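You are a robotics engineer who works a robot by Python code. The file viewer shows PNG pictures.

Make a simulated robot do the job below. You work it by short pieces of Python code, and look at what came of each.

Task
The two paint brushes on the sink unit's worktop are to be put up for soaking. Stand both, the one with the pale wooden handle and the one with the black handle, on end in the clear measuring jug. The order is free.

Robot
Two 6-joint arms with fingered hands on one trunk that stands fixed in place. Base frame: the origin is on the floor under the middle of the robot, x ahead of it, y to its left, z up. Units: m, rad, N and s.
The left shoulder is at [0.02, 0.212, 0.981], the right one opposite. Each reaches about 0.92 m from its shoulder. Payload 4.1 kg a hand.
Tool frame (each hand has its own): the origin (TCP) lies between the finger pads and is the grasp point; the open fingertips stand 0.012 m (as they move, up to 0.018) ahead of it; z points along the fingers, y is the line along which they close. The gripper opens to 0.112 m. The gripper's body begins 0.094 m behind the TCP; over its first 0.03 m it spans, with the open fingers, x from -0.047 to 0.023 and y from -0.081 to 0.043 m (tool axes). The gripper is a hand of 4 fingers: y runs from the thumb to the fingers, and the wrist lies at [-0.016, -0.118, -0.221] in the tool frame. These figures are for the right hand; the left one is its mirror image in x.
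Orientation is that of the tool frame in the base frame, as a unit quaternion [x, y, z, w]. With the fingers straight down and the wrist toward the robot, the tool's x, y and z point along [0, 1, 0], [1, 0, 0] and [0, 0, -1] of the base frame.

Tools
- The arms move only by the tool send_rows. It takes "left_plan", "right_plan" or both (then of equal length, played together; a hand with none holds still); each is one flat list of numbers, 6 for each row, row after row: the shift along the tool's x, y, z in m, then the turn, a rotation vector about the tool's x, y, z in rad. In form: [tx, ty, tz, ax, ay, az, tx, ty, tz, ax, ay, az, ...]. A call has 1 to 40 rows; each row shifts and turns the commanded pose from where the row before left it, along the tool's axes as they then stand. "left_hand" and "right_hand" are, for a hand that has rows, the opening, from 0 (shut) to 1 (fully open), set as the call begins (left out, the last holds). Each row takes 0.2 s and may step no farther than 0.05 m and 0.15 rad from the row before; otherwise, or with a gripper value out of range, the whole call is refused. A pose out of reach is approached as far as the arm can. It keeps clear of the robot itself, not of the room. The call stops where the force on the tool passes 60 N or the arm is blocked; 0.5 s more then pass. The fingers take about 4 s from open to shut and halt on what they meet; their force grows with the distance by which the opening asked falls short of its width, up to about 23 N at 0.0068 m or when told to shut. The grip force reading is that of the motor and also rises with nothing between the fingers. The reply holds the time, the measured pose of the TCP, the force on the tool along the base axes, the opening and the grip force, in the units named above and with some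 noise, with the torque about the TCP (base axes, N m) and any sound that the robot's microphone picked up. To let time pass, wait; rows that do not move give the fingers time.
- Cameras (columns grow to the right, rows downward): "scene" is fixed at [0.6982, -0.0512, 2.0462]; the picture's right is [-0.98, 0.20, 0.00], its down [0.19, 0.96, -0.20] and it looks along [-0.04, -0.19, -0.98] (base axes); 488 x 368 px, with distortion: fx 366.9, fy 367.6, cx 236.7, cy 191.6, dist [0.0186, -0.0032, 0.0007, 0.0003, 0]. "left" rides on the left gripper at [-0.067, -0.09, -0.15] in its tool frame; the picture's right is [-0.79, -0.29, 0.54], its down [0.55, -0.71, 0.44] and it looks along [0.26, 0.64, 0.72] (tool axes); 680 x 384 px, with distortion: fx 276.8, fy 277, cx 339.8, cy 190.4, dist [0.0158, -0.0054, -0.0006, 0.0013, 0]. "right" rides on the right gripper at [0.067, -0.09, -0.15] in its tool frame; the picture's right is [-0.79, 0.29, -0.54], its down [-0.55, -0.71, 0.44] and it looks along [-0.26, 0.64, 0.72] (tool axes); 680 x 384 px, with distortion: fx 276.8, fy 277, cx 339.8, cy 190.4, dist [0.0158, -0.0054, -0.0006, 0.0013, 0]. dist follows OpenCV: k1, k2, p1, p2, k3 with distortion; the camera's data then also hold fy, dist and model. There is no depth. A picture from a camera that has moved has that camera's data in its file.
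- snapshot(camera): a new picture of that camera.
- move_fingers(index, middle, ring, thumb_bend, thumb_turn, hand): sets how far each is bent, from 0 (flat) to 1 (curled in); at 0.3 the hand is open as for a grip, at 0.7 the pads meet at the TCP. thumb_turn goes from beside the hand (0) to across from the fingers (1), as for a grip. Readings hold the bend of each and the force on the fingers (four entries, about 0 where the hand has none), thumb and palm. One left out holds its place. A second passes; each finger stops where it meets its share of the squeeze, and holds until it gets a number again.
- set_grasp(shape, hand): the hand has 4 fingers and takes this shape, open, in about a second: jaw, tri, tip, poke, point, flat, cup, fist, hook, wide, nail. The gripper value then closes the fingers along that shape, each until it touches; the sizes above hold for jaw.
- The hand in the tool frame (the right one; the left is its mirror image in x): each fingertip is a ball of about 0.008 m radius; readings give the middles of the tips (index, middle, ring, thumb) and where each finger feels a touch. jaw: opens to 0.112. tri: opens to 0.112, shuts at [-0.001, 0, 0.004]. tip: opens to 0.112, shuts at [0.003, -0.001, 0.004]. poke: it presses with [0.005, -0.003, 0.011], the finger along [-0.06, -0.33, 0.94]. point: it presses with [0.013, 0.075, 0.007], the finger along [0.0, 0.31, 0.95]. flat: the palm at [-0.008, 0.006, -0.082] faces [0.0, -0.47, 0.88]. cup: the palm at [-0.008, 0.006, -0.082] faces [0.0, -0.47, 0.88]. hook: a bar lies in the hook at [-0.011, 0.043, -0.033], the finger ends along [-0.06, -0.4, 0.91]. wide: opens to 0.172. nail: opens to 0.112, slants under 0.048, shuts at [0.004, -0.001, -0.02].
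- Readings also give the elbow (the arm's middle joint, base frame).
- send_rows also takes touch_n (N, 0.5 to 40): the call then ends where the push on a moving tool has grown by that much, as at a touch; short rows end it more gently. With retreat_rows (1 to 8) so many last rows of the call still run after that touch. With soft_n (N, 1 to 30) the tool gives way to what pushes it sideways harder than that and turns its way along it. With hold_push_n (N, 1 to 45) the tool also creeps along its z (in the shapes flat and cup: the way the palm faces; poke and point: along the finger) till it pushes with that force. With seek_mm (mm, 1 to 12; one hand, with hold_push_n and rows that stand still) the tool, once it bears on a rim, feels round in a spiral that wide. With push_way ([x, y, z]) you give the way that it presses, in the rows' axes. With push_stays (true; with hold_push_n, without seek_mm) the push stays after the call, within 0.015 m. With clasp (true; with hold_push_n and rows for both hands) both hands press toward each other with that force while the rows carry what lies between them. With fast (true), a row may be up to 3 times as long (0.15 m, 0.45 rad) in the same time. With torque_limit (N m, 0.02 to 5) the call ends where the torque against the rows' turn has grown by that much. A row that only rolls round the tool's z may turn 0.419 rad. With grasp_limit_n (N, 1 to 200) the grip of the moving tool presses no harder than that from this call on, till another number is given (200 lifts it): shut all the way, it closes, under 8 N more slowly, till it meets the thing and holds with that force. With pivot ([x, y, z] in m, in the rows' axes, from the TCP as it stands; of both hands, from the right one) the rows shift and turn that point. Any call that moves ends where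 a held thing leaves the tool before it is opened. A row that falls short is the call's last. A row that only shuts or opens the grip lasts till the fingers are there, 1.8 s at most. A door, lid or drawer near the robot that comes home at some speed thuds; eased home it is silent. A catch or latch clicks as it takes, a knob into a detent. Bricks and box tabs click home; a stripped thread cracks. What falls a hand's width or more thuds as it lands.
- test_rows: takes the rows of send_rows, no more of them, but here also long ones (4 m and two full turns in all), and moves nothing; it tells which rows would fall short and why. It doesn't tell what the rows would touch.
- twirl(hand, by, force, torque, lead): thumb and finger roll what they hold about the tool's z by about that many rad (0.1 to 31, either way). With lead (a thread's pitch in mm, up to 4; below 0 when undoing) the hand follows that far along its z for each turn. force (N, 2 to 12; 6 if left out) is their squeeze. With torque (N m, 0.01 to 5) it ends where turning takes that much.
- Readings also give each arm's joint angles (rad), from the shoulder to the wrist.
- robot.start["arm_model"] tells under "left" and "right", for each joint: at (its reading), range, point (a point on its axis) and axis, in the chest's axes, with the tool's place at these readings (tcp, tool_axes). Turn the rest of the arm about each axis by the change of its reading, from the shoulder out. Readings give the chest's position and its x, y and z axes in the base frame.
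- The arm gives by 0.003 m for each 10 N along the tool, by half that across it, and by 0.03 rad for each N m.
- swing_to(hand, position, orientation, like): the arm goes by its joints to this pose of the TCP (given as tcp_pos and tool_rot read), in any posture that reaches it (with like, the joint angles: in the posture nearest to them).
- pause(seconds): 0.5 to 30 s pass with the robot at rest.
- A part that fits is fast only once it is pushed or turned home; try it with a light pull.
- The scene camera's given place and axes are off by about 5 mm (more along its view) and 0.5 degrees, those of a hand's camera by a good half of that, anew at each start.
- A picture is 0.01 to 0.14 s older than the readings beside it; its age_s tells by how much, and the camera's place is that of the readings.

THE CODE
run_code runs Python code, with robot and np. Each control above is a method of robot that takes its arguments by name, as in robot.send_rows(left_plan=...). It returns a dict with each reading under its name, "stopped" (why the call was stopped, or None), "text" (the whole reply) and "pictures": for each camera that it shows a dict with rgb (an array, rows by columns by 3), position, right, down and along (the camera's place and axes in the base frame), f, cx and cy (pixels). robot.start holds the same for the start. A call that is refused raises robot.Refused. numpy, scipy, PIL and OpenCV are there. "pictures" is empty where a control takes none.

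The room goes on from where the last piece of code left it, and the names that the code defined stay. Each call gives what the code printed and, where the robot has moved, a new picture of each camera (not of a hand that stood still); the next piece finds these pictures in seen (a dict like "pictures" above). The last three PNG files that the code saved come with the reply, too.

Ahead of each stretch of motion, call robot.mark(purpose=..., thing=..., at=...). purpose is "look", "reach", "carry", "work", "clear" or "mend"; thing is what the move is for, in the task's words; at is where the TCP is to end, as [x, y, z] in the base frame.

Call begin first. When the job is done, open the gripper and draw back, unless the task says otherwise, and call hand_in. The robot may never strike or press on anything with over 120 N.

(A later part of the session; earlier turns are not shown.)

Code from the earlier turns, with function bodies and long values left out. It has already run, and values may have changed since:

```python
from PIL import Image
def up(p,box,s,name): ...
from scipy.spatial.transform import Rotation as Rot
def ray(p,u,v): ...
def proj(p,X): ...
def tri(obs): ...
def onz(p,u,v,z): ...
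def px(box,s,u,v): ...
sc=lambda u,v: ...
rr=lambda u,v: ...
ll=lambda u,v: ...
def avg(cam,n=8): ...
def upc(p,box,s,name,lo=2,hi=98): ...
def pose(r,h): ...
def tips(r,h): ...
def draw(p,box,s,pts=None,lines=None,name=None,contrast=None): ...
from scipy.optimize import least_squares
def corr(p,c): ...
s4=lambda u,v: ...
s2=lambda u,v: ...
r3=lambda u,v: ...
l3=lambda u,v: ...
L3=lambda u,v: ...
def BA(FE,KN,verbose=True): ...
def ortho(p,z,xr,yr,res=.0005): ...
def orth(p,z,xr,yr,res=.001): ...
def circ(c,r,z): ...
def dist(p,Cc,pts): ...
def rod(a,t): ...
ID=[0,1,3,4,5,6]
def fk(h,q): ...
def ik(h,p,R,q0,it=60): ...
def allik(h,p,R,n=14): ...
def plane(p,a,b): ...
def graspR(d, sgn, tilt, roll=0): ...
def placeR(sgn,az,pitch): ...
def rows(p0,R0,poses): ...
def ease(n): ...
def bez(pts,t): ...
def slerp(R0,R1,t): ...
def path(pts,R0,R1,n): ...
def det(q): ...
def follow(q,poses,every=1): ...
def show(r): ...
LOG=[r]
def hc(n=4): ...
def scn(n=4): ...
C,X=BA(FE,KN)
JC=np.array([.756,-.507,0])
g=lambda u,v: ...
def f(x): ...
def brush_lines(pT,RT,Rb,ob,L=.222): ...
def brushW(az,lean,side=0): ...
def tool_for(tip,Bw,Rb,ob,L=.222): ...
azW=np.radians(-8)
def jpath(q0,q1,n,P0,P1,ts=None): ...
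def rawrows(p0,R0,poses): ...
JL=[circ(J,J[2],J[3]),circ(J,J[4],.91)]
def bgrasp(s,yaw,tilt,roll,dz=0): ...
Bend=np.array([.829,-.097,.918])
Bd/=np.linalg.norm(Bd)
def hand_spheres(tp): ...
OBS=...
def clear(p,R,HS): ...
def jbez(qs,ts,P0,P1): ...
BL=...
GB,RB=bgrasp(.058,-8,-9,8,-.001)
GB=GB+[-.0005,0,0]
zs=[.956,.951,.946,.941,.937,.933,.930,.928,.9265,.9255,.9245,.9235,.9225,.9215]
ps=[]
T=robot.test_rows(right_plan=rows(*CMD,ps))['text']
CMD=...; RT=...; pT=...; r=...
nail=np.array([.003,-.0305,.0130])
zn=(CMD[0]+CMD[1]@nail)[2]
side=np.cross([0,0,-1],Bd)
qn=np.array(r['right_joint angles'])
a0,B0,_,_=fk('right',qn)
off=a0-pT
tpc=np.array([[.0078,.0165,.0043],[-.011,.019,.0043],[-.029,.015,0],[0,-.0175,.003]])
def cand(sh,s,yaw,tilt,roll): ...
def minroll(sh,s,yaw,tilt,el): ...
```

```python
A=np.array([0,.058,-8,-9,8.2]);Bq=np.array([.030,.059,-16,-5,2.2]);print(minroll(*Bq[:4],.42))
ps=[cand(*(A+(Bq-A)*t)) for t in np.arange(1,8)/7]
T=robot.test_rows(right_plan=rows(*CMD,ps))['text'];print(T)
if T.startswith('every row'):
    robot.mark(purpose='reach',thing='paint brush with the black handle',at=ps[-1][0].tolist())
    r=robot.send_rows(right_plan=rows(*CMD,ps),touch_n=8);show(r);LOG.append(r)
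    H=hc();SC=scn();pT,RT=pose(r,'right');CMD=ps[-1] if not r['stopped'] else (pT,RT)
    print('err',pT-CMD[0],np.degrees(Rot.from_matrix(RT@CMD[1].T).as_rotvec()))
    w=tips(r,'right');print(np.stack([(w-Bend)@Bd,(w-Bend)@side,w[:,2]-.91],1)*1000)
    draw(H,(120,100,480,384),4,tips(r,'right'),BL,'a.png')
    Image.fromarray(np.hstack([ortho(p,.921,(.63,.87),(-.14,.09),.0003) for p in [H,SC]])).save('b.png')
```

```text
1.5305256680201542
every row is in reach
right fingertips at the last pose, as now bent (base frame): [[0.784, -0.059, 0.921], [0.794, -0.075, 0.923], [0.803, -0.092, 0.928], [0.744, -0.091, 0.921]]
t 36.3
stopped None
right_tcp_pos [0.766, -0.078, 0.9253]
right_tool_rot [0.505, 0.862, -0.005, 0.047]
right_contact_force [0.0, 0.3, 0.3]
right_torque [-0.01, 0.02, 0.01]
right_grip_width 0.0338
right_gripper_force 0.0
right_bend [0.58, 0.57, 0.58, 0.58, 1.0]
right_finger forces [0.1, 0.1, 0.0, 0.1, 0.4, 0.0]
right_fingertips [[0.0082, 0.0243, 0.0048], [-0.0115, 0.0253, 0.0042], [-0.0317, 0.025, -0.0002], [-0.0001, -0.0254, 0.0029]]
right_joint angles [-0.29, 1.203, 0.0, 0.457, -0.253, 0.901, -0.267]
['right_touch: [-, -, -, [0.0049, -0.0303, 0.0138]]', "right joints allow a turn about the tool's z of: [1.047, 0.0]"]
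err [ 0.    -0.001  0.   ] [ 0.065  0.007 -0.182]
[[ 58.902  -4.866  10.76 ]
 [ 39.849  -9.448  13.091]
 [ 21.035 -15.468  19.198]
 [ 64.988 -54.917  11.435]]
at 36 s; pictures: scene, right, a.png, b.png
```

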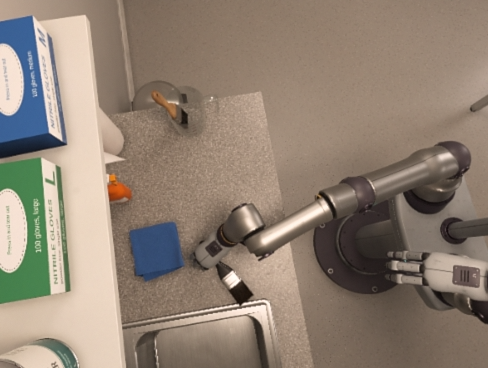

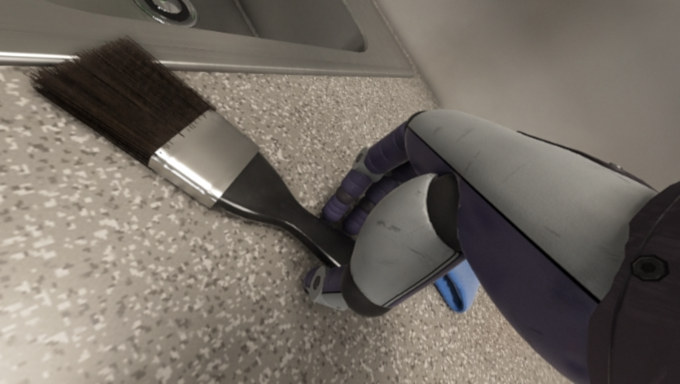

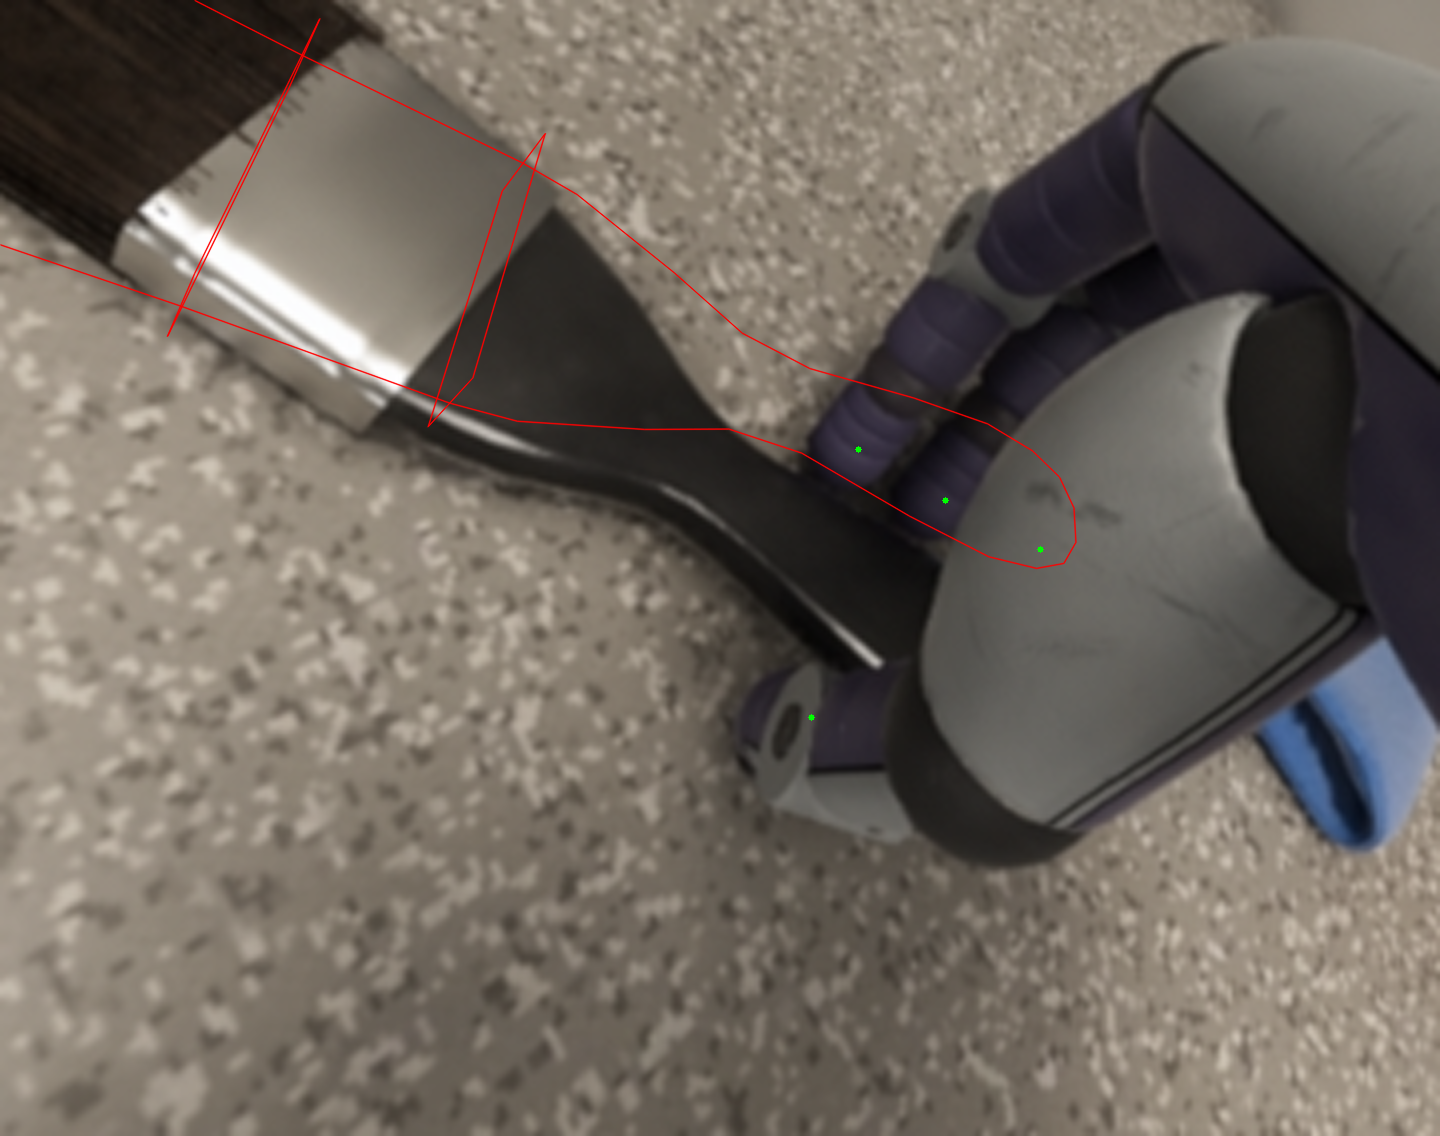

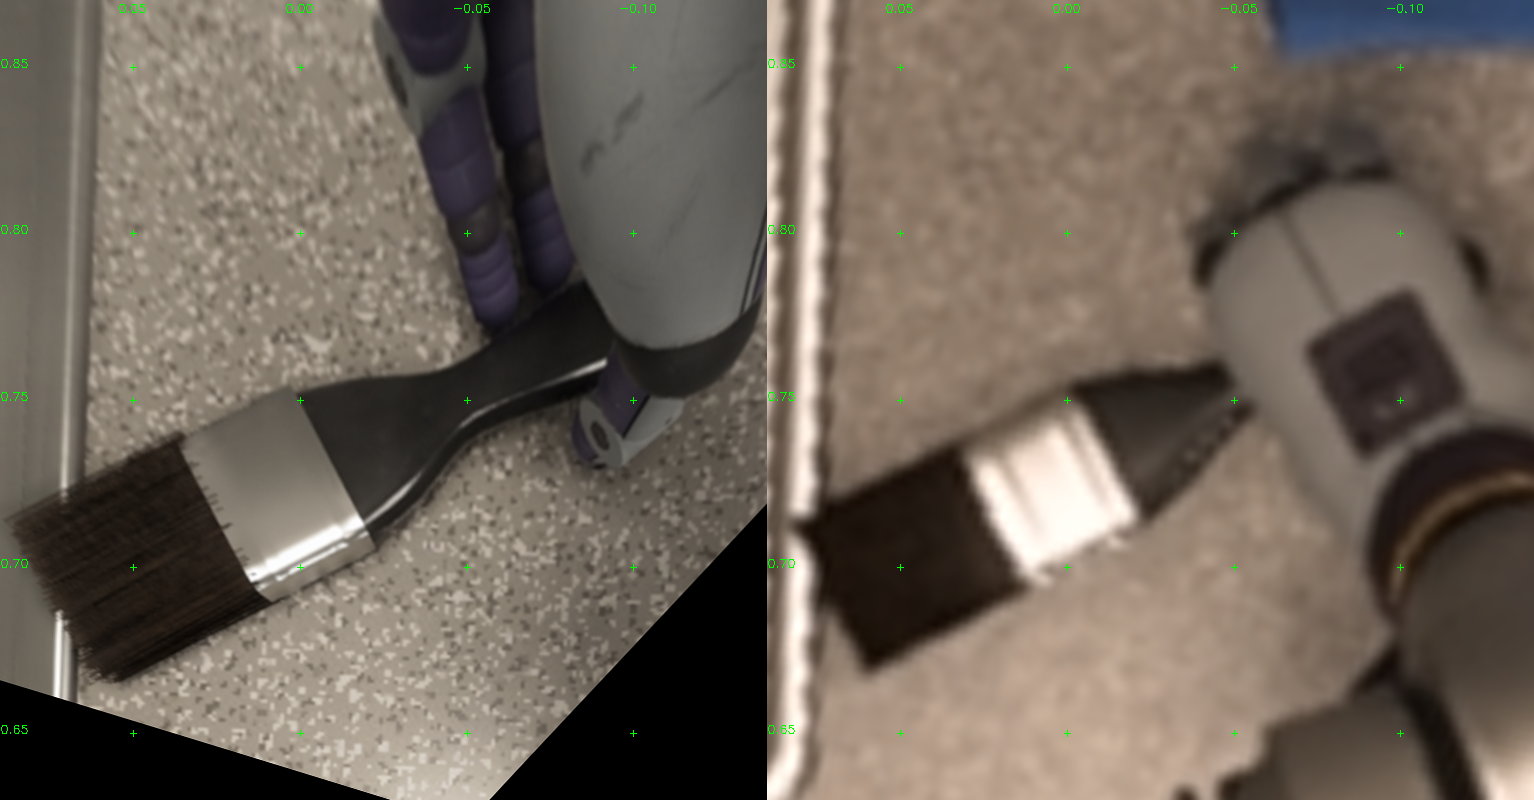

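```python
ps=[(CMD[0]-[0,0,.0005],CMD[1]),(CMD[0]-[0,0,.001],CMD[1]),(CMD[0]-[0,0,.001],CMD[1])]
r=robot.send_rows(right_plan=rows(*CMD,ps),right_hand=0,grasp_limit_n=19);CMD=ps[-1];show(r);LOG.append(r)
H=hc();SC=scn();pT,RT=pose(r,'right');Hg=H;pg,Rg=pT,RT
print((tips(r,'right')[:,2]-.91)*1000)
draw(H,(0,20,400,340),3,tips(r,'right'),None,'a.png')
Image.fromarray(np.hstack([ortho(p,.921,(.63,.87),(-.14,.1),.0003) for p in [H,SC]])).save('b.png')
```

```text
t 37.9
stopped None
right_tcp_pos [0.7658, -0.0767, 0.9233]
right_tool_rot [0.504, 0.862, -0.007, 0.047]
right_contact_force [0.0, 0.2, 1.5]
right_torque [-0.03, 0.04, -0.05]
right_grip_width 0.0223
right_gripper_force 19.1
right_bend [0.62, 0.61, 0.66, 0.63, 1.0]
right_finger forces [9.4, 6.1, 2.2, 0.0, 19.0, 0.0]
right_fingertips [[0.008, 0.0188, 0.0042], [-0.011, 0.0201, 0.0049], [-0.0299, 0.0139, -0.0008], [0.0002, -0.0189, 0.0029]]
right_joint angles [-0.29, 1.199, 0.0, 0.469, -0.255, 0.894, -0.265]
['right_touch: [[0.0078, 0.0137, 0.005], [-0.0111, 0.0145, 0.0056], [-0.0289, 0.0101, 0.0049], [0.0001, -0.0131, 0.0043]]', "right joints allow a turn about the tool's z of: [1.047, 0.0]"]
[ 9.078 10.102 17.223  9.728]
at 38 s; pictures: scene, right, a.png, b.png
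```

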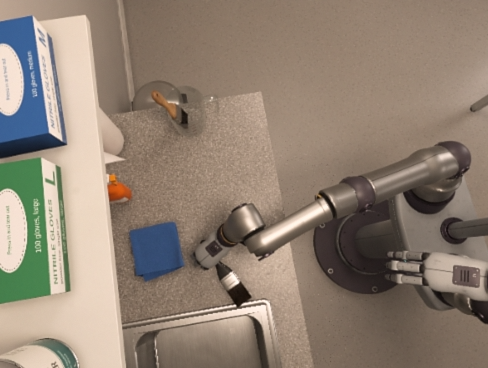

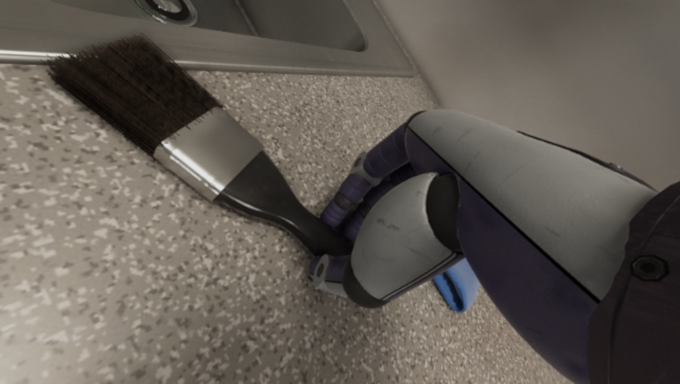

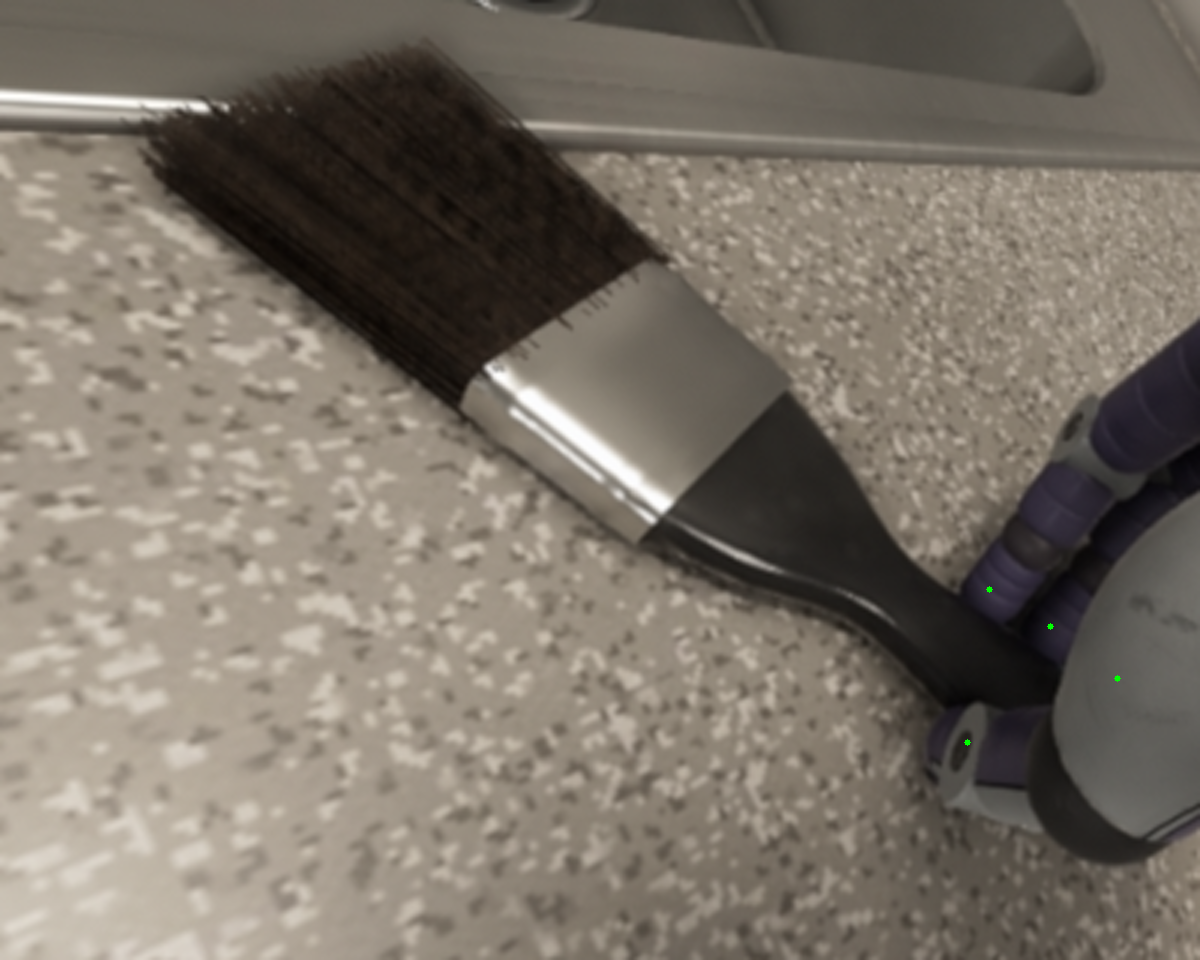

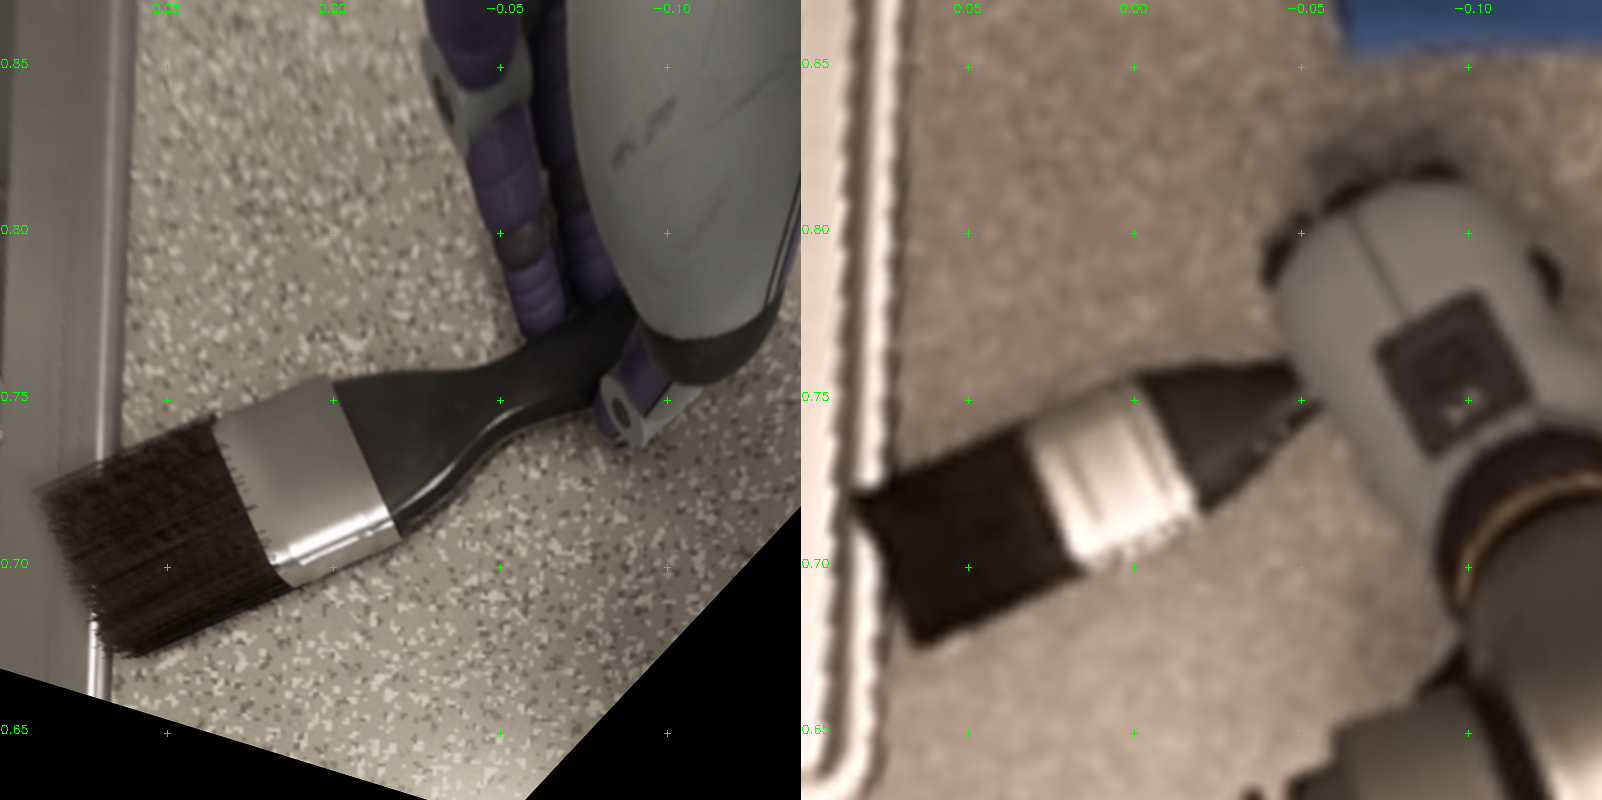

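```python
Bd2=np.array([-.394,.919,0]);Bd2/=np.linalg.norm(Bd2);Be2=np.array([.699,.0745,.9195])-Bd2*.222
Bw0=np.stack([Bd2,np.cross([0,0,1],Bd2),[0,0,1]],1);Rb2=Rg.T@Bw0;ob2=Rg.T@(Be2-pg);print(Rb2,ob2)
Rl=rod(Bd2,np.radians(-8))@CMD[1]
ps=path([CMD[0],CMD[0]+[-.008,-.003,.035],CMD[0]+[-.025,-.035,.085]],CMD[1],Rl,8)
follow(np.array(r['right_joint angles']),ps,2)
T=robot.test_rows(right_plan=rows(*CMD,ps))['text'];print(T)
if T.startswith('every row'):
    robot.mark(purpose='carry',thing='paint brush with the black handle',at=[.71,-.495,1.08])
    r=robot.send_rows(right_plan=rows(*CMD,ps));CMD=ps[-1];show(r);LOG.append(r)
    H=hc();SC=scn();pT,RT=pose(r,'right')
    draw(Hg,(0,20,400,340),3,None,brush_lines(pg,Rg,Rb2,ob2),'a.png')
    draw(H,(0,20,400,340),3,None,brush_lines(pT,RT,Rb2,ob2),'b.png')
```

```text
[[ 0.991  0.105 -0.088]
 [ 0.109 -0.993  0.035]
 [-0.084 -0.045 -0.995]] [-0.056 -0.008  0.008]
0 [ 0.764 -0.077  0.929] [-0.29   1.152  0.567 -0.262  0.834 -0.251] e 0.0000 det 0.0134
2 [ 0.759 -0.082  0.949] [-0.293  1.056  0.723 -0.274  0.74  -0.229] e 0.0000 det 0.0180
4 [ 0.751 -0.094  0.977] [-0.29   0.952  0.86  -0.277  0.661 -0.224] e 0.0000 det 0.0204
6 [ 0.743 -0.107  1.002] [-0.282  0.87   0.946 -0.265  0.619 -0.238] e 0.0000 det 0.0212
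7 [ 0.741 -0.112  1.009] [-0.28   0.848  0.966 -0.259  0.61  -0.245] e 0.0001 det 0.0214
every row is in reach
right fingertips at the last pose, as now bent (base frame): [[0.755, -0.096, 1.007], [0.765, -0.112, 1.01], [0.768, -0.132, 1.014], [0.727, -0.121, 1.003]]
t 39.8
stopped None
right_tcp_pos [0.7421, -0.1124, 1.0081]
right_tool_rot [0.504, 0.857, 0.05, 0.088]
right_contact_force [0.4, 0.0, -0.9]
right_torque [-0.04, -0.04, -0.01]
right_grip_width 0.022
right_gripper_force 19.1
right_bend [0.62, 0.61, 0.66, 0.63, 1.0]
right_finger forces [8.7, 6.1, 2.3, 0.0, 17.4, 0.1]
right_fingertips [[0.008, 0.0188, 0.0042], [-0.0108, 0.0203, 0.0047], [-0.0299, 0.0139, -0.0008], [0.0006, -0.0187, 0.0032]]
right_joint angles [-0.279, 0.853, 0.0, 0.953, -0.26, 0.616, -0.246]
['right_touch: [[0.0078, 0.0136, 0.004], [-0.0115, 0.0147, 0.0059], [-0.0292, 0.0101, 0.0046], [-0.0008, -0.0137, 0.0047]]', "right joints allow a turn about the tool's z of: [0.0, -0.349]"]
at 40 s; pictures: scene, right, a.png, b.png
```

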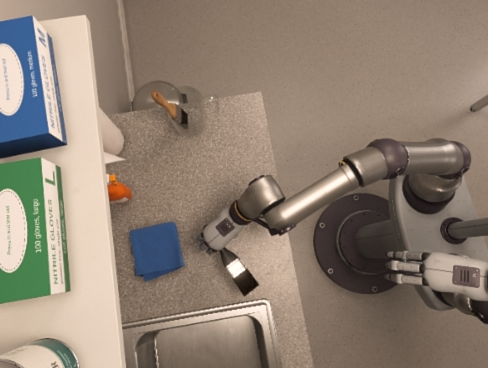

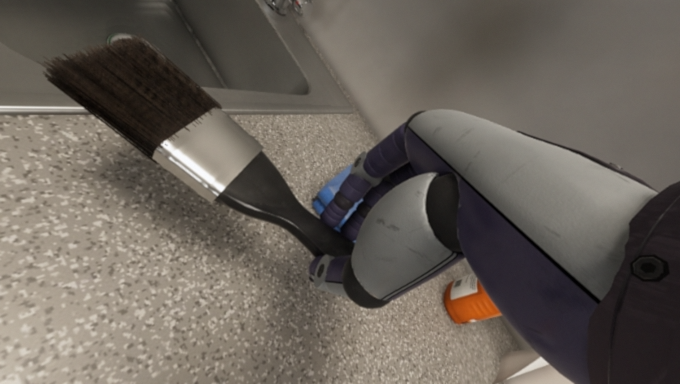

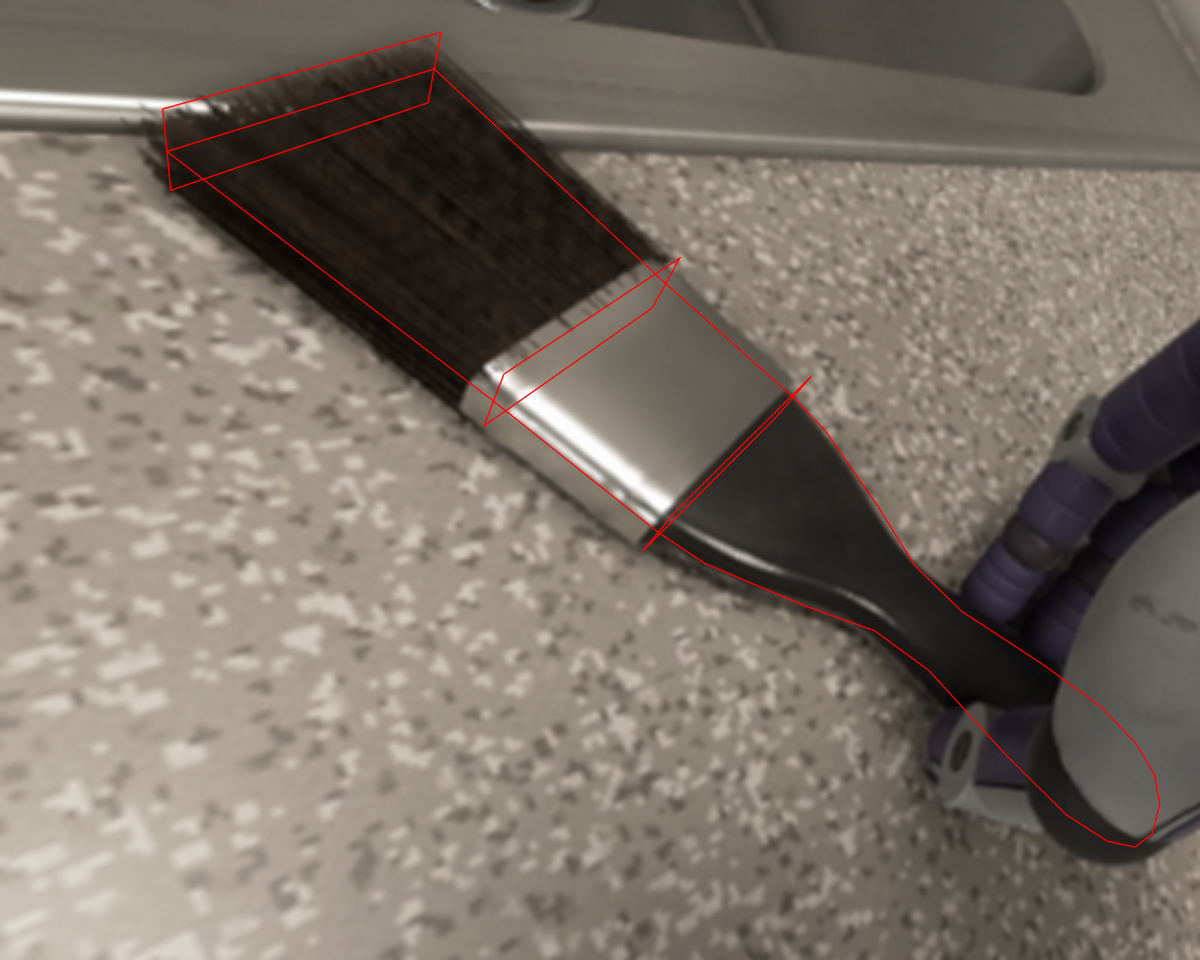

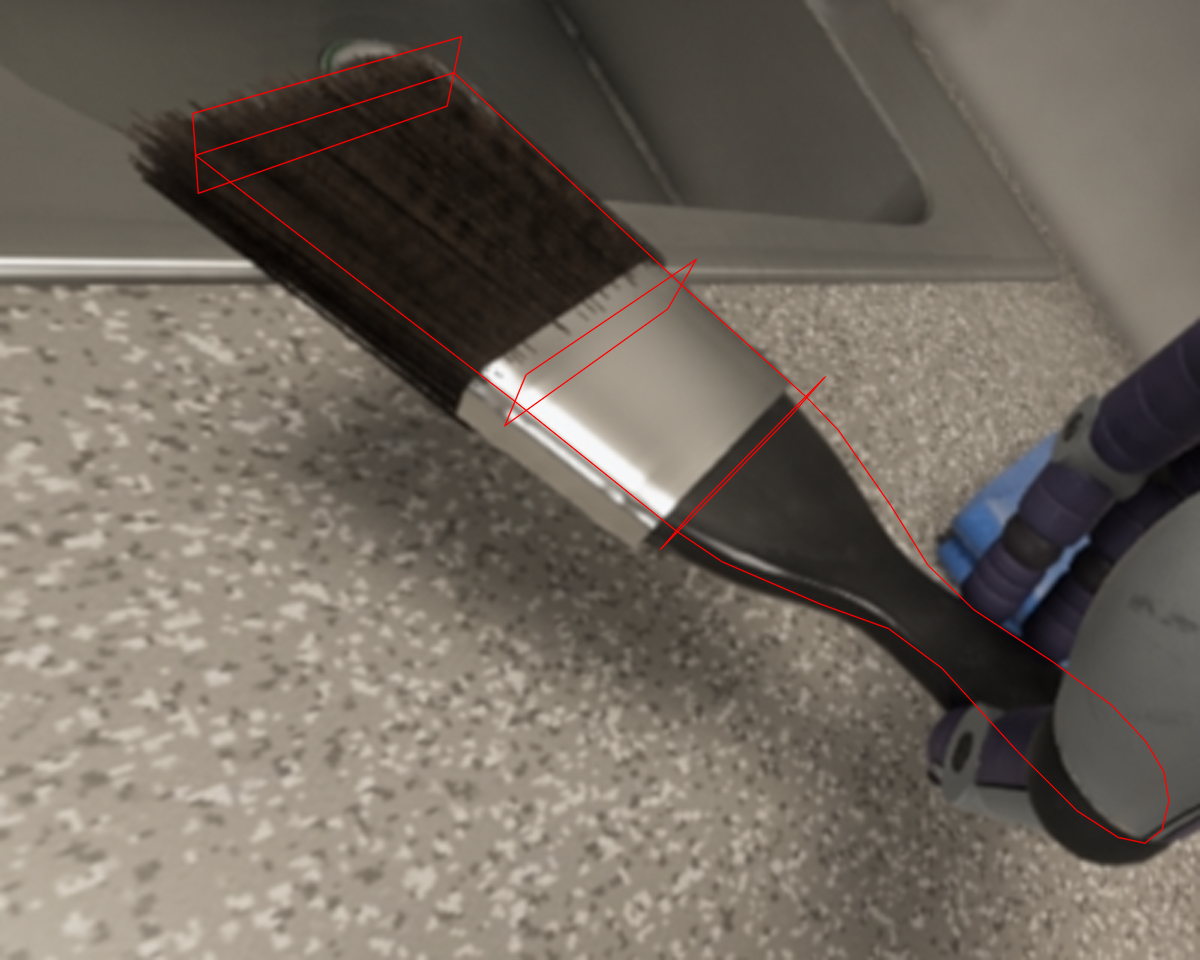

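```python
dR=rod([0,1,0],np.radians(-.8));Rb2=dR@Rb2;ob2=dR@(ob2-[0,0,.004])+[0,0,.004]
qn=np.array(r['right_joint angles']);HS=hand_spheres(r['right_fingertips'])
for az in [-12,-18,-25,-32]:
    a=np.radians(az);u=np.array([np.cos(a),np.sin(a),0]);q=np.array([.38,.55,0,1.2,-1.2,-.8,-.8])
    for tip,lean in [(JC-u*.012+[0,0,1.09],-2),(JC-u*.018+[0,0,.917],-9)]:
        p,R=tool_for(tip,brushW(a,np.radians(lean)),Rb2,ob2);q,e=ik('right',p,R,q)
        print(az,p,R[:,2],q[ID],'e %.4f det %.3f'%(e,det(q)),'cam',p+R@[.067,-.09,-.15],'j5',fk('right',q)[2][4],clear(p,R,HS))
azB=np.radians(-20);uB=np.array([np.cos(azB),np.sin(azB),0])
pa,Ra=tool_for(JC-uB*.012+[0,0,1.09],brushW(azB,np.radians(-2)),Rb2,ob2);qa,e=ik('right',pa,Ra,[.38,.55,0,1.2,-1.2,-.8,-.8])
qm=(qn+qa)/2+np.array([-.03,-.10,0,.08,0,0,0])
ps=jbez([qn,qm,qa],ease(26),CMD,(pa,Ra));q=qn
for p,R in ps:
    q,e=ik('right',p,R,q);Bp=np.vstack(brush_lines(p,R,Rb2,ob2))
    print(p,'tip',p+R@(ob2+Rb2[:,0]*.222),q[ID],'%.3f'%det(q),{k:round(float(np.linalg.norm(Bp[:,None]-Pn[None],axis=2).min()-rad),3) for k,(Pn,rad) in OBS.items()},min(clear(p,R,HS).values()))
pe=tool_for(JC-uB*.018+[0,0,.915],brushW(azB,np.radians(-9)),Rb2,ob2)
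print(robot.test_rows(right_plan=rows(*CMD,ps+path([pa,pe[0]],Ra,pe[1],8)))['text'])
```

```text
-12 [ 0.735 -0.501  1.255] [ 0.981 -0.164  0.105] [ 0.508  0.703  0.755 -1.816 -0.994 -0.234] e 0.0000 det -0.016 cam [ 0.578 -0.573  1.183] j5 [ 0.496 -0.578  1.261] {'rim': 0.163, 'jughandle': 0.159, 'wood': 0.134, 'top': 0.245}
-12 [ 0.71  -0.495  1.08 ] [ 0.961 -0.16   0.225] [ 0.577  0.672  1.475 -1.326 -1.123 -1.157] e 0.0000 det -0.045 cam [ 0.562 -0.569  0.991] j5 [ 0.471 -0.573  1.059] {'rim': 0.002, 'jughandle': 0.021, 'wood': 0.084, 'top': 0.052}
-18 [ 0.736 -0.499  1.255] [ 0.958 -0.266  0.105] [ 0.455  0.584  1.02  -1.687 -0.811 -0.423] e 0.0000 det -0.023 cam [ 0.572 -0.554  1.183] j5 [ 0.49  -0.55   1.261] {'rim': 0.163, 'jughandle': 0.158, 'wood': 0.133, 'top': 0.245}
-18 [ 0.711 -0.491  1.08 ] [ 0.939 -0.26   0.225] [ 0.518  0.625  1.589 -1.15  -1.043 -1.305] e 0.0000 det -0.045 cam [ 0.557 -0.549  0.991] j5 [ 0.466 -0.543  1.059] {'rim': 0.002, 'jughandle': 0.023, 'wood': 0.083, 'top': 0.052}
-25 [ 0.737 -0.496  1.255] [ 0.919 -0.381  0.105] [ 0.38   0.508  1.196 -1.501 -0.619 -0.625] e 0.0000 det -0.022 cam [ 0.568 -0.531  1.183] j5 [ 0.487 -0.518  1.261] {'rim': 0.163, 'jughandle': 0.158, 'wood': 0.131, 'top': 0.245}
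-25 [ 0.714 -0.485  1.08 ] [ 0.9   -0.372  0.225] [ 0.439  0.591  1.676 -0.919 -0.968 -1.482] e 0.0000 det -0.043 cam [ 0.553 -0.524  0.991] j5 [ 0.464 -0.507  1.059] {'rim': 0.002, 'jughandle': 0.025, 'wood': 0.081, 'top': 0.052}
-32 [ 0.739 -0.494  1.255] [ 0.865 -0.49   0.105] [ 0.287  0.467  1.293 -1.221 -0.439 -0.893] e 0.0000 det -0.019 cam [ 0.566 -0.508  1.183] j5 [ 0.487 -0.485  1.261] {'rim': 0.163, 'jughandle': 0.159, 'wood': 0.13, 'top': 0.245}
-32 [ 0.717 -0.48   1.08 ] [ 0.848 -0.479  0.225] [ 0.353  0.577  1.718 -0.67  -0.914 -1.663] e 0.0000 det -0.041 cam [ 0.553 -0.499  0.991] j5 [ 0.466 -0.471  1.059] {'rim': 0.002, 'jughandle': 0.029, 'wood': 0.079, 'top': 0.052}
[ 0.746 -0.123  1.014] tip [0.682 0.028 1.004] [-0.269  0.841  0.969 -0.282  0.588 -0.249] 0.020 {'rim': 0.272, 'jughandle': 0.338, 'wood': 0.333} 0.088
[ 0.754 -0.139  1.022] tip [0.691 0.013 1.006] [-0.255  0.83   0.976 -0.312  0.558 -0.253] 0.019 {'rim': 0.255, 'jughandle': 0.324, 'wood': 0.316} 0.095
[ 0.762 -0.157  1.031] tip [ 0.701 -0.005  1.008] [-0.237  0.818  0.983 -0.349  0.522 -0.259] 0.018 {'rim': 0.236, 'jughandle': 0.307, 'wood': 0.296} 0.104
[ 0.771 -0.179  1.042] tip [ 0.713 -0.027  1.011] [-0.217  0.803  0.991 -0.392  0.48  -0.266] 0.016 {'rim': 0.214, 'jughandle': 0.288, 'wood': 0.274} 0.115
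[ 0.78  -0.203  1.055] tip [ 0.726 -0.051  1.015] [-0.193  0.787  1.    -0.442  0.432 -0.273] 0.014 {'rim': 0.192, 'jughandle': 0.269, 'wood': 0.251} 0.127
[ 0.788 -0.228  1.07 ] tip [ 0.738 -0.079  1.02 ] [-0.167  0.771  1.009 -0.496  0.379 -0.281] 0.012 {'rim': 0.17, 'jughandle': 0.25, 'wood': 0.226} 0.142
[ 0.795 -0.255  1.086] tip [ 0.75  -0.108  1.026] [-0.139  0.753  1.018 -0.555  0.322 -0.289] 0.010 {'rim': 0.15, 'jughandle': 0.233, 'wood': 0.201} 0.157
[ 0.801 -0.282  1.104] tip [ 0.761 -0.138  1.032] [-0.108  0.735  1.028 -0.619  0.261 -0.296] 0.007 {'rim': 0.135, 'jughandle': 0.22, 'wood': 0.175} 0.152
[ 0.805 -0.309  1.122] tip [ 0.771 -0.17   1.04 ] [-0.076  0.717  1.038 -0.689  0.197 -0.302] 0.005 {'rim': 0.127, 'jughandle': 0.21, 'wood': 0.151} 0.133
[ 0.808 -0.335  1.141] tip [ 0.779 -0.201  1.048] [-0.042  0.7    1.049 -0.768  0.129 -0.301] 0.002 {'rim': 0.126, 'jughandle': 0.204, 'wood': 0.131} 0.121
[ 0.809 -0.359  1.161] tip [ 0.786 -0.233  1.056] [-0.012  0.686  1.039 -0.765  0.076 -0.383] -0.000 {'rim': 0.129, 'jughandle': 0.202, 'wood': 0.117} 0.116
[ 0.808 -0.382  1.179] tip [ 0.791 -0.264  1.065] [ 0.024  0.668  1.052 -0.851  0.003 -0.379] -0.003 {'rim': 0.117, 'jughandle': 0.199, 'wood': 0.112} 0.117
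[ 0.806 -0.403  1.197] tip [ 0.794 -0.293  1.073] [ 0.061  0.653  1.062 -0.934 -0.069 -0.378] -0.005 {'rim': 0.104, 'jughandle': 0.185, 'wood': 0.112} 0.106
[ 0.802 -0.421  1.213] tip [ 0.795 -0.321  1.081] [ 0.099  0.638  1.068 -1.011 -0.14  -0.384] -0.007 {'rim': 0.094, 'jughandle': 0.176, 'wood': 0.113} 0.101
[ 0.797 -0.436  1.227] tip [ 0.795 -0.348  1.088] [ 0.135  0.625  1.073 -1.083 -0.209 -0.393] -0.010 {'rim': 0.083, 'jughandle': 0.164, 'wood': 0.103} 0.103
[ 0.792 -0.449  1.239] tip [ 0.793 -0.372  1.093] [ 0.172  0.613  1.077 -1.153 -0.277 -0.402] -0.012 {'rim': 0.062, 'jughandle': 0.15, 'wood': 0.09} 0.108
[ 0.786 -0.46   1.249] tip [ 0.79  -0.394  1.098] [ 0.207  0.603  1.08  -1.221 -0.343 -0.412] -0.014 {'rim': 0.046, 'jughandle': 0.133, 'wood': 0.082} 0.114
[ 0.779 -0.469  1.256] tip [ 0.785 -0.414  1.101] [ 0.242  0.593  1.082 -1.286 -0.407 -0.422] -0.015 {'rim': 0.038, 'jughandle': 0.117, 'wood': 0.075} 0.121
[ 0.773 -0.476  1.261] tip [ 0.781 -0.431  1.102] [ 0.275  0.585  1.083 -1.348 -0.467 -0.432] -0.017 {'rim': 0.039, 'jughandle': 0.103, 'wood': 0.067} 0.128
[ 0.766 -0.482  1.264] tip [ 0.775 -0.447  1.102] [ 0.306  0.579  1.084 -1.406 -0.524 -0.441] -0.018 {'rim': 0.044, 'jughandle': 0.092, 'wood': 0.059} 0.132
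[ 0.76  -0.486  1.265] tip [ 0.769 -0.461  1.101] [ 0.335  0.573  1.084 -1.46  -0.577 -0.449] -0.019 {'rim': 0.051, 'jughandle': 0.081, 'wood': 0.055} 0.133
[ 0.754 -0.49   1.264] tip [ 0.764 -0.473  1.1  ] [ 0.362  0.568  1.083 -1.508 -0.625 -0.457] -0.020 {'rim': 0.047, 'jughandle': 0.073, 'wood': 0.054} 0.134
[ 0.749 -0.493  1.262] tip [ 0.758 -0.483  1.097] [ 0.385  0.565  1.082 -1.551 -0.667 -0.464] -0.021 {'rim': 0.044, 'jughandle': 0.066, 'wood': 0.056} 0.133
[ 0.744 -0.495  1.26 ] tip [ 0.753 -0.491  1.095] [ 0.406  0.562  1.082 -1.588 -0.703 -0.47 ] -0.022 {'rim': 0.043, 'jughandle': 0.06, 'wood': 0.06} 0.133
[ 0.74  -0.497  1.257] tip [ 0.748 -0.498  1.092] [ 0.422  0.56   1.081 -1.618 -0.733 -0.475] -0.023 {'rim': 0.043, 'jughandle': 0.056, 'wood': 0.059} 0.133
[ 0.736 -0.498  1.255] tip [ 0.745 -0.503  1.09 ] [ 0.435  0.558  1.08  -1.64  -0.755 -0.478] -0.023 {'rim': 0.042, 'jughandle': 0.053, 'wood': 0.059} 0.132
every row is in reach
right fingertips at the last pose, as now bent (base frame): [[0.724, -0.474, 1.069], [0.722, -0.47, 1.088], [0.712, -0.471, 1.106], [0.709, -0.508, 1.081]]
at 40 s; pictures: scene
```

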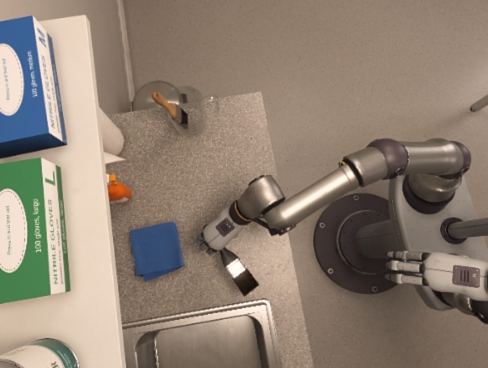

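```python
r=robot.send_rows(right_plan=rows(*CMD,ps));CMD=ps[-1];show(r);LOG.append(r)
H4raw=avg('right',6);H=corr(H4raw,C[1]);SC=scn();pT,RT=pose(r,'right')
print('err',pT-CMD[0],np.degrees(Rot.from_matrix(RT@CMD[1].T).as_rotvec()))
Bw1=brushW(azW,np.radians(15.5));WL=brush_lines(np.zeros(3),np.eye(3),Bw1,np.array([.772,-.512,.916])-Bw1[:,0]*.222)
draw(H,(0,0,400,340),3,None,brush_lines(pT,RT,Rb2,ob2)+JL+WL,'a.png');draw(SC,(135,10,275,150),7,None,brush_lines(pT,RT,Rb2,ob2)+JL+WL,'b.png');
```

```text
t 45.4
stopped None
right_tcp_pos [0.7373, -0.4996, 1.2536]
right_tool_rot [0.065, 0.667, -0.156, 0.726]
right_contact_force [-0.1, 0.1, -1.7]
right_torque [0.0, 0.06, 0.01]
right_grip_width 0.0221
right_gripper_force 19.3
right_bend [0.62, 0.61, 0.66, 0.63, 1.0]
right_finger forces [9.2, 6.4, 1.6, 0.0, 17.4, 0.0]
right_fingertips [[0.008, 0.0188, 0.0042], [-0.0108, 0.0203, 0.0047], [-0.0299, 0.0139, -0.0008], [0.0006, -0.0187, 0.0032]]
right_joint angles [0.435, 0.562, 0.0, 1.072, -1.649, -0.749, -0.469]
['right_touch: [[0.0073, 0.014, 0.0032], [-0.011, 0.0156, 0.0059], [-0.0278, 0.0107, 0.0057], [-0.0003, -0.0125, 0.004]]', "right joints allow a turn about the tool's z of: [4.712, -0.873]"]
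err [ 0.001 -0.002 -0.002] [-0.154  0.2   -0.199]
at 45 s; pictures: scene, right, a.png, b.png
```

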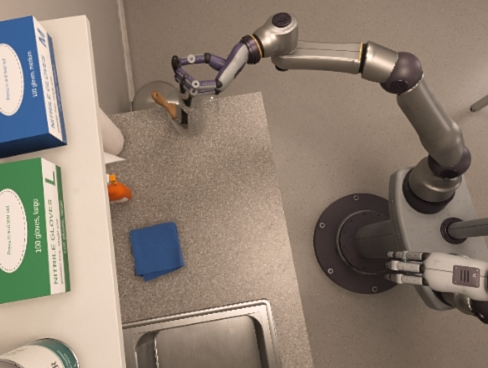

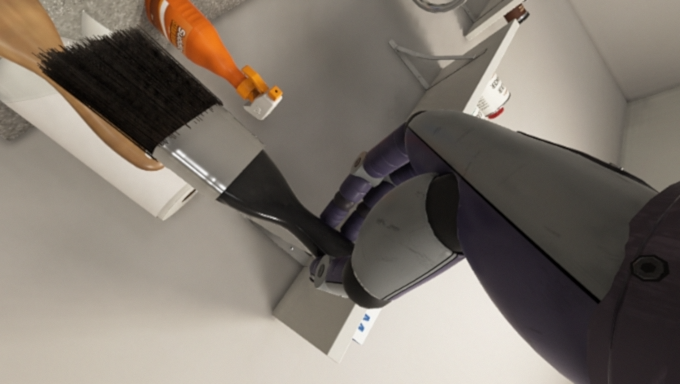

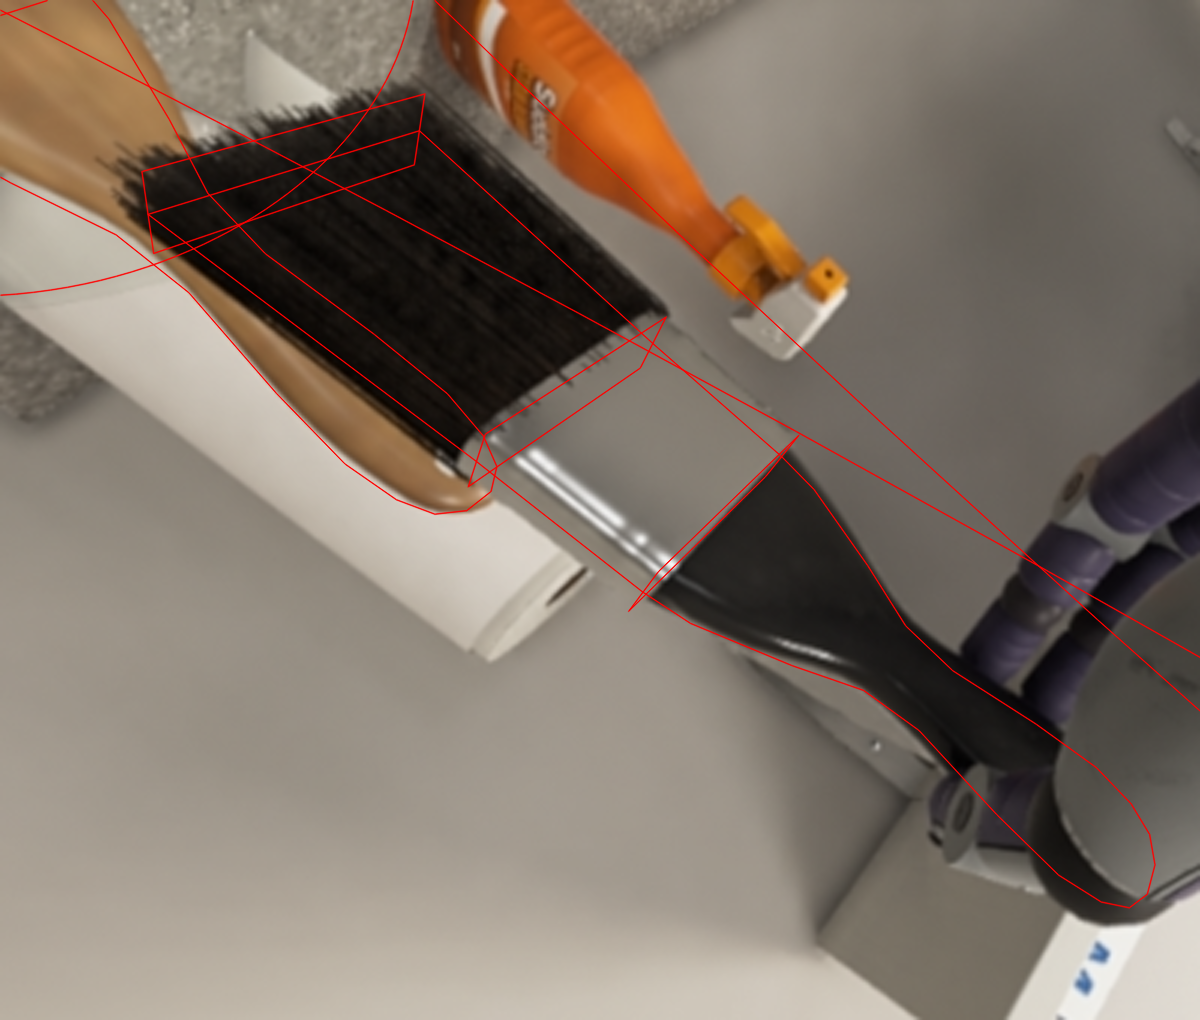

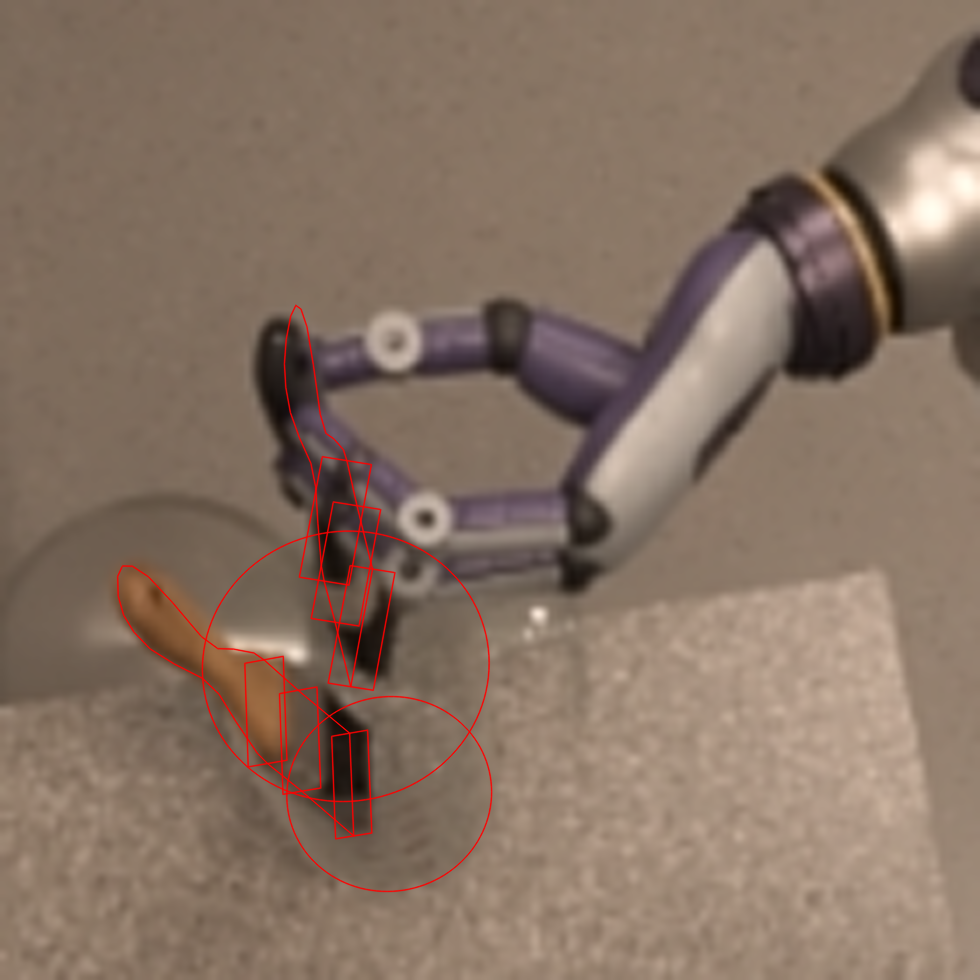

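```python
dR=rod([0,1,0],np.radians(1.4));pv=ob2+Rb2[:,0]*.15;Rb2=dR@Rb2;ob2=dR@(ob2-pv)+pv;print(ob2,ob2+Rb2[:,0]*.222)
tip0=CMD[0]+CMD[1]@(ob2+Rb2[:,0]*.222);B0w=CMD[1]@Rb2
tipE=JC-uB*.017+[0,0,.933];BEw=brushW(azB,np.radians(-9))
ps=[tool_for(tip0+(tipE-tip0)*t,slerp(B0w,BEw,t),Rb2,ob2) for t in ease(13)]
ps2=[(ps[-1][0]-[0,0,d],ps[-1][1]) for d in [.004,.007,.009,.011,.0125,.014,.015,.016,.017,.018,.019,.020,.021]]
print(clear(*ps[-1],HS),clear(*ps2[7],HS))
T=robot.test_rows(right_plan=rows(*CMD,ps+ps2))['text'];print(T)
assert T.startswith('every row')
r=robot.send_rows(right_plan=rows(*CMD,ps));CMD=ps[-1];print(r['stopped'],r['right_contact_force'],r['right_tcp_pos'])
if r['stopped'] is None and np.linalg.norm(r['right_contact_force'])<3 and r['right_contact_force'][2]<.8:
    r=robot.send_rows(right_plan=rows(*CMD,ps2),touch_n=1.8)
    CMD=(np.array([*ps2[-1][0][:2],r['right_tcp_pos'][2]]),ps2[-1][1]) if r['stopped'] else ps2[-1]
show(r);LOG.append(r)
H=hc();SC=scn();pT,RT=pose(r,'right');print('tip',pT+RT@(ob2+Rb2[:,0]*.222))
draw(H,(0,0,440,384),3,None,JL,'a.png');draw(SC,(145,60,255,150),9,None,brush_lines(pT,RT,Rb2,ob2)+JL,'b.png');
LC=corr(avg('left',4),C[2]);draw(LC,(400,0,520,60),9,None,brush_lines(pT,RT,Rb2,ob2)+JL,'c.png');
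```

```text
[-0.055 -0.008  0.011] [ 0.164  0.016 -0.01 ]
{'rim': 0.016, 'jughandle': 0.037, 'wood': 0.088, 'top': 0.064} {'rim': 0.001, 'jughandle': 0.023, 'wood': 0.083, 'top': 0.048}
every row is in reach
right fingertips at the last pose, as now bent (base frame): [[0.723, -0.474, 1.066], [0.721, -0.47, 1.084], [0.71, -0.471, 1.102], [0.708, -0.508, 1.078]]
None [0.1, -0.2, -1.2] [0.7115, -0.4896, 1.0947]
t 50.3
stopped stopped in row 8 (right hand): the force on the tool changed by as much as was asked; the commanded pose now lies on the row's line, as far along as the tool got
right_tcp_pos [0.7109, -0.4893, 1.083]
right_tool_rot [0.057, 0.612, -0.166, 0.771]
right_contact_force [0.2, -0.1, 0.9]
right_torque [0.02, 0.02, 0.0]
right_grip_width 0.022
right_gripper_force 19.4
right_bend [0.63, 0.62, 0.67, 0.63, 1.0]
right_finger forces [8.9, 7.3, 1.7, 0.0, 18.5, 0.0]
right_fingertips [[0.008, 0.0188, 0.0042], [-0.0105, 0.0205, 0.004], [-0.03, 0.0135, 0.0001], [0.0006, -0.0187, 0.0032]]
right_joint angles [0.496, 0.614, 0.0, 1.618, -1.08, -1.031, -1.374]
['right_touch: [[0.007, 0.0135, 0.0043], [-0.0112, 0.0142, 0.0065], [-0.0268, 0.0114, 0.0061], [-0.0004, -0.0129, 0.0046]]', "right joints allow a turn about the tool's z of: [4.712, -0.873]", "stopped in row 8 (right hand): the force on the tool changed by as much as was asked; the commanded pose now lies on the row's line, as far along as the tool got"]
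tip [ 0.739 -0.502  0.921]
at 50 s; pictures: scene, right, a.png, b.png, c.png
```

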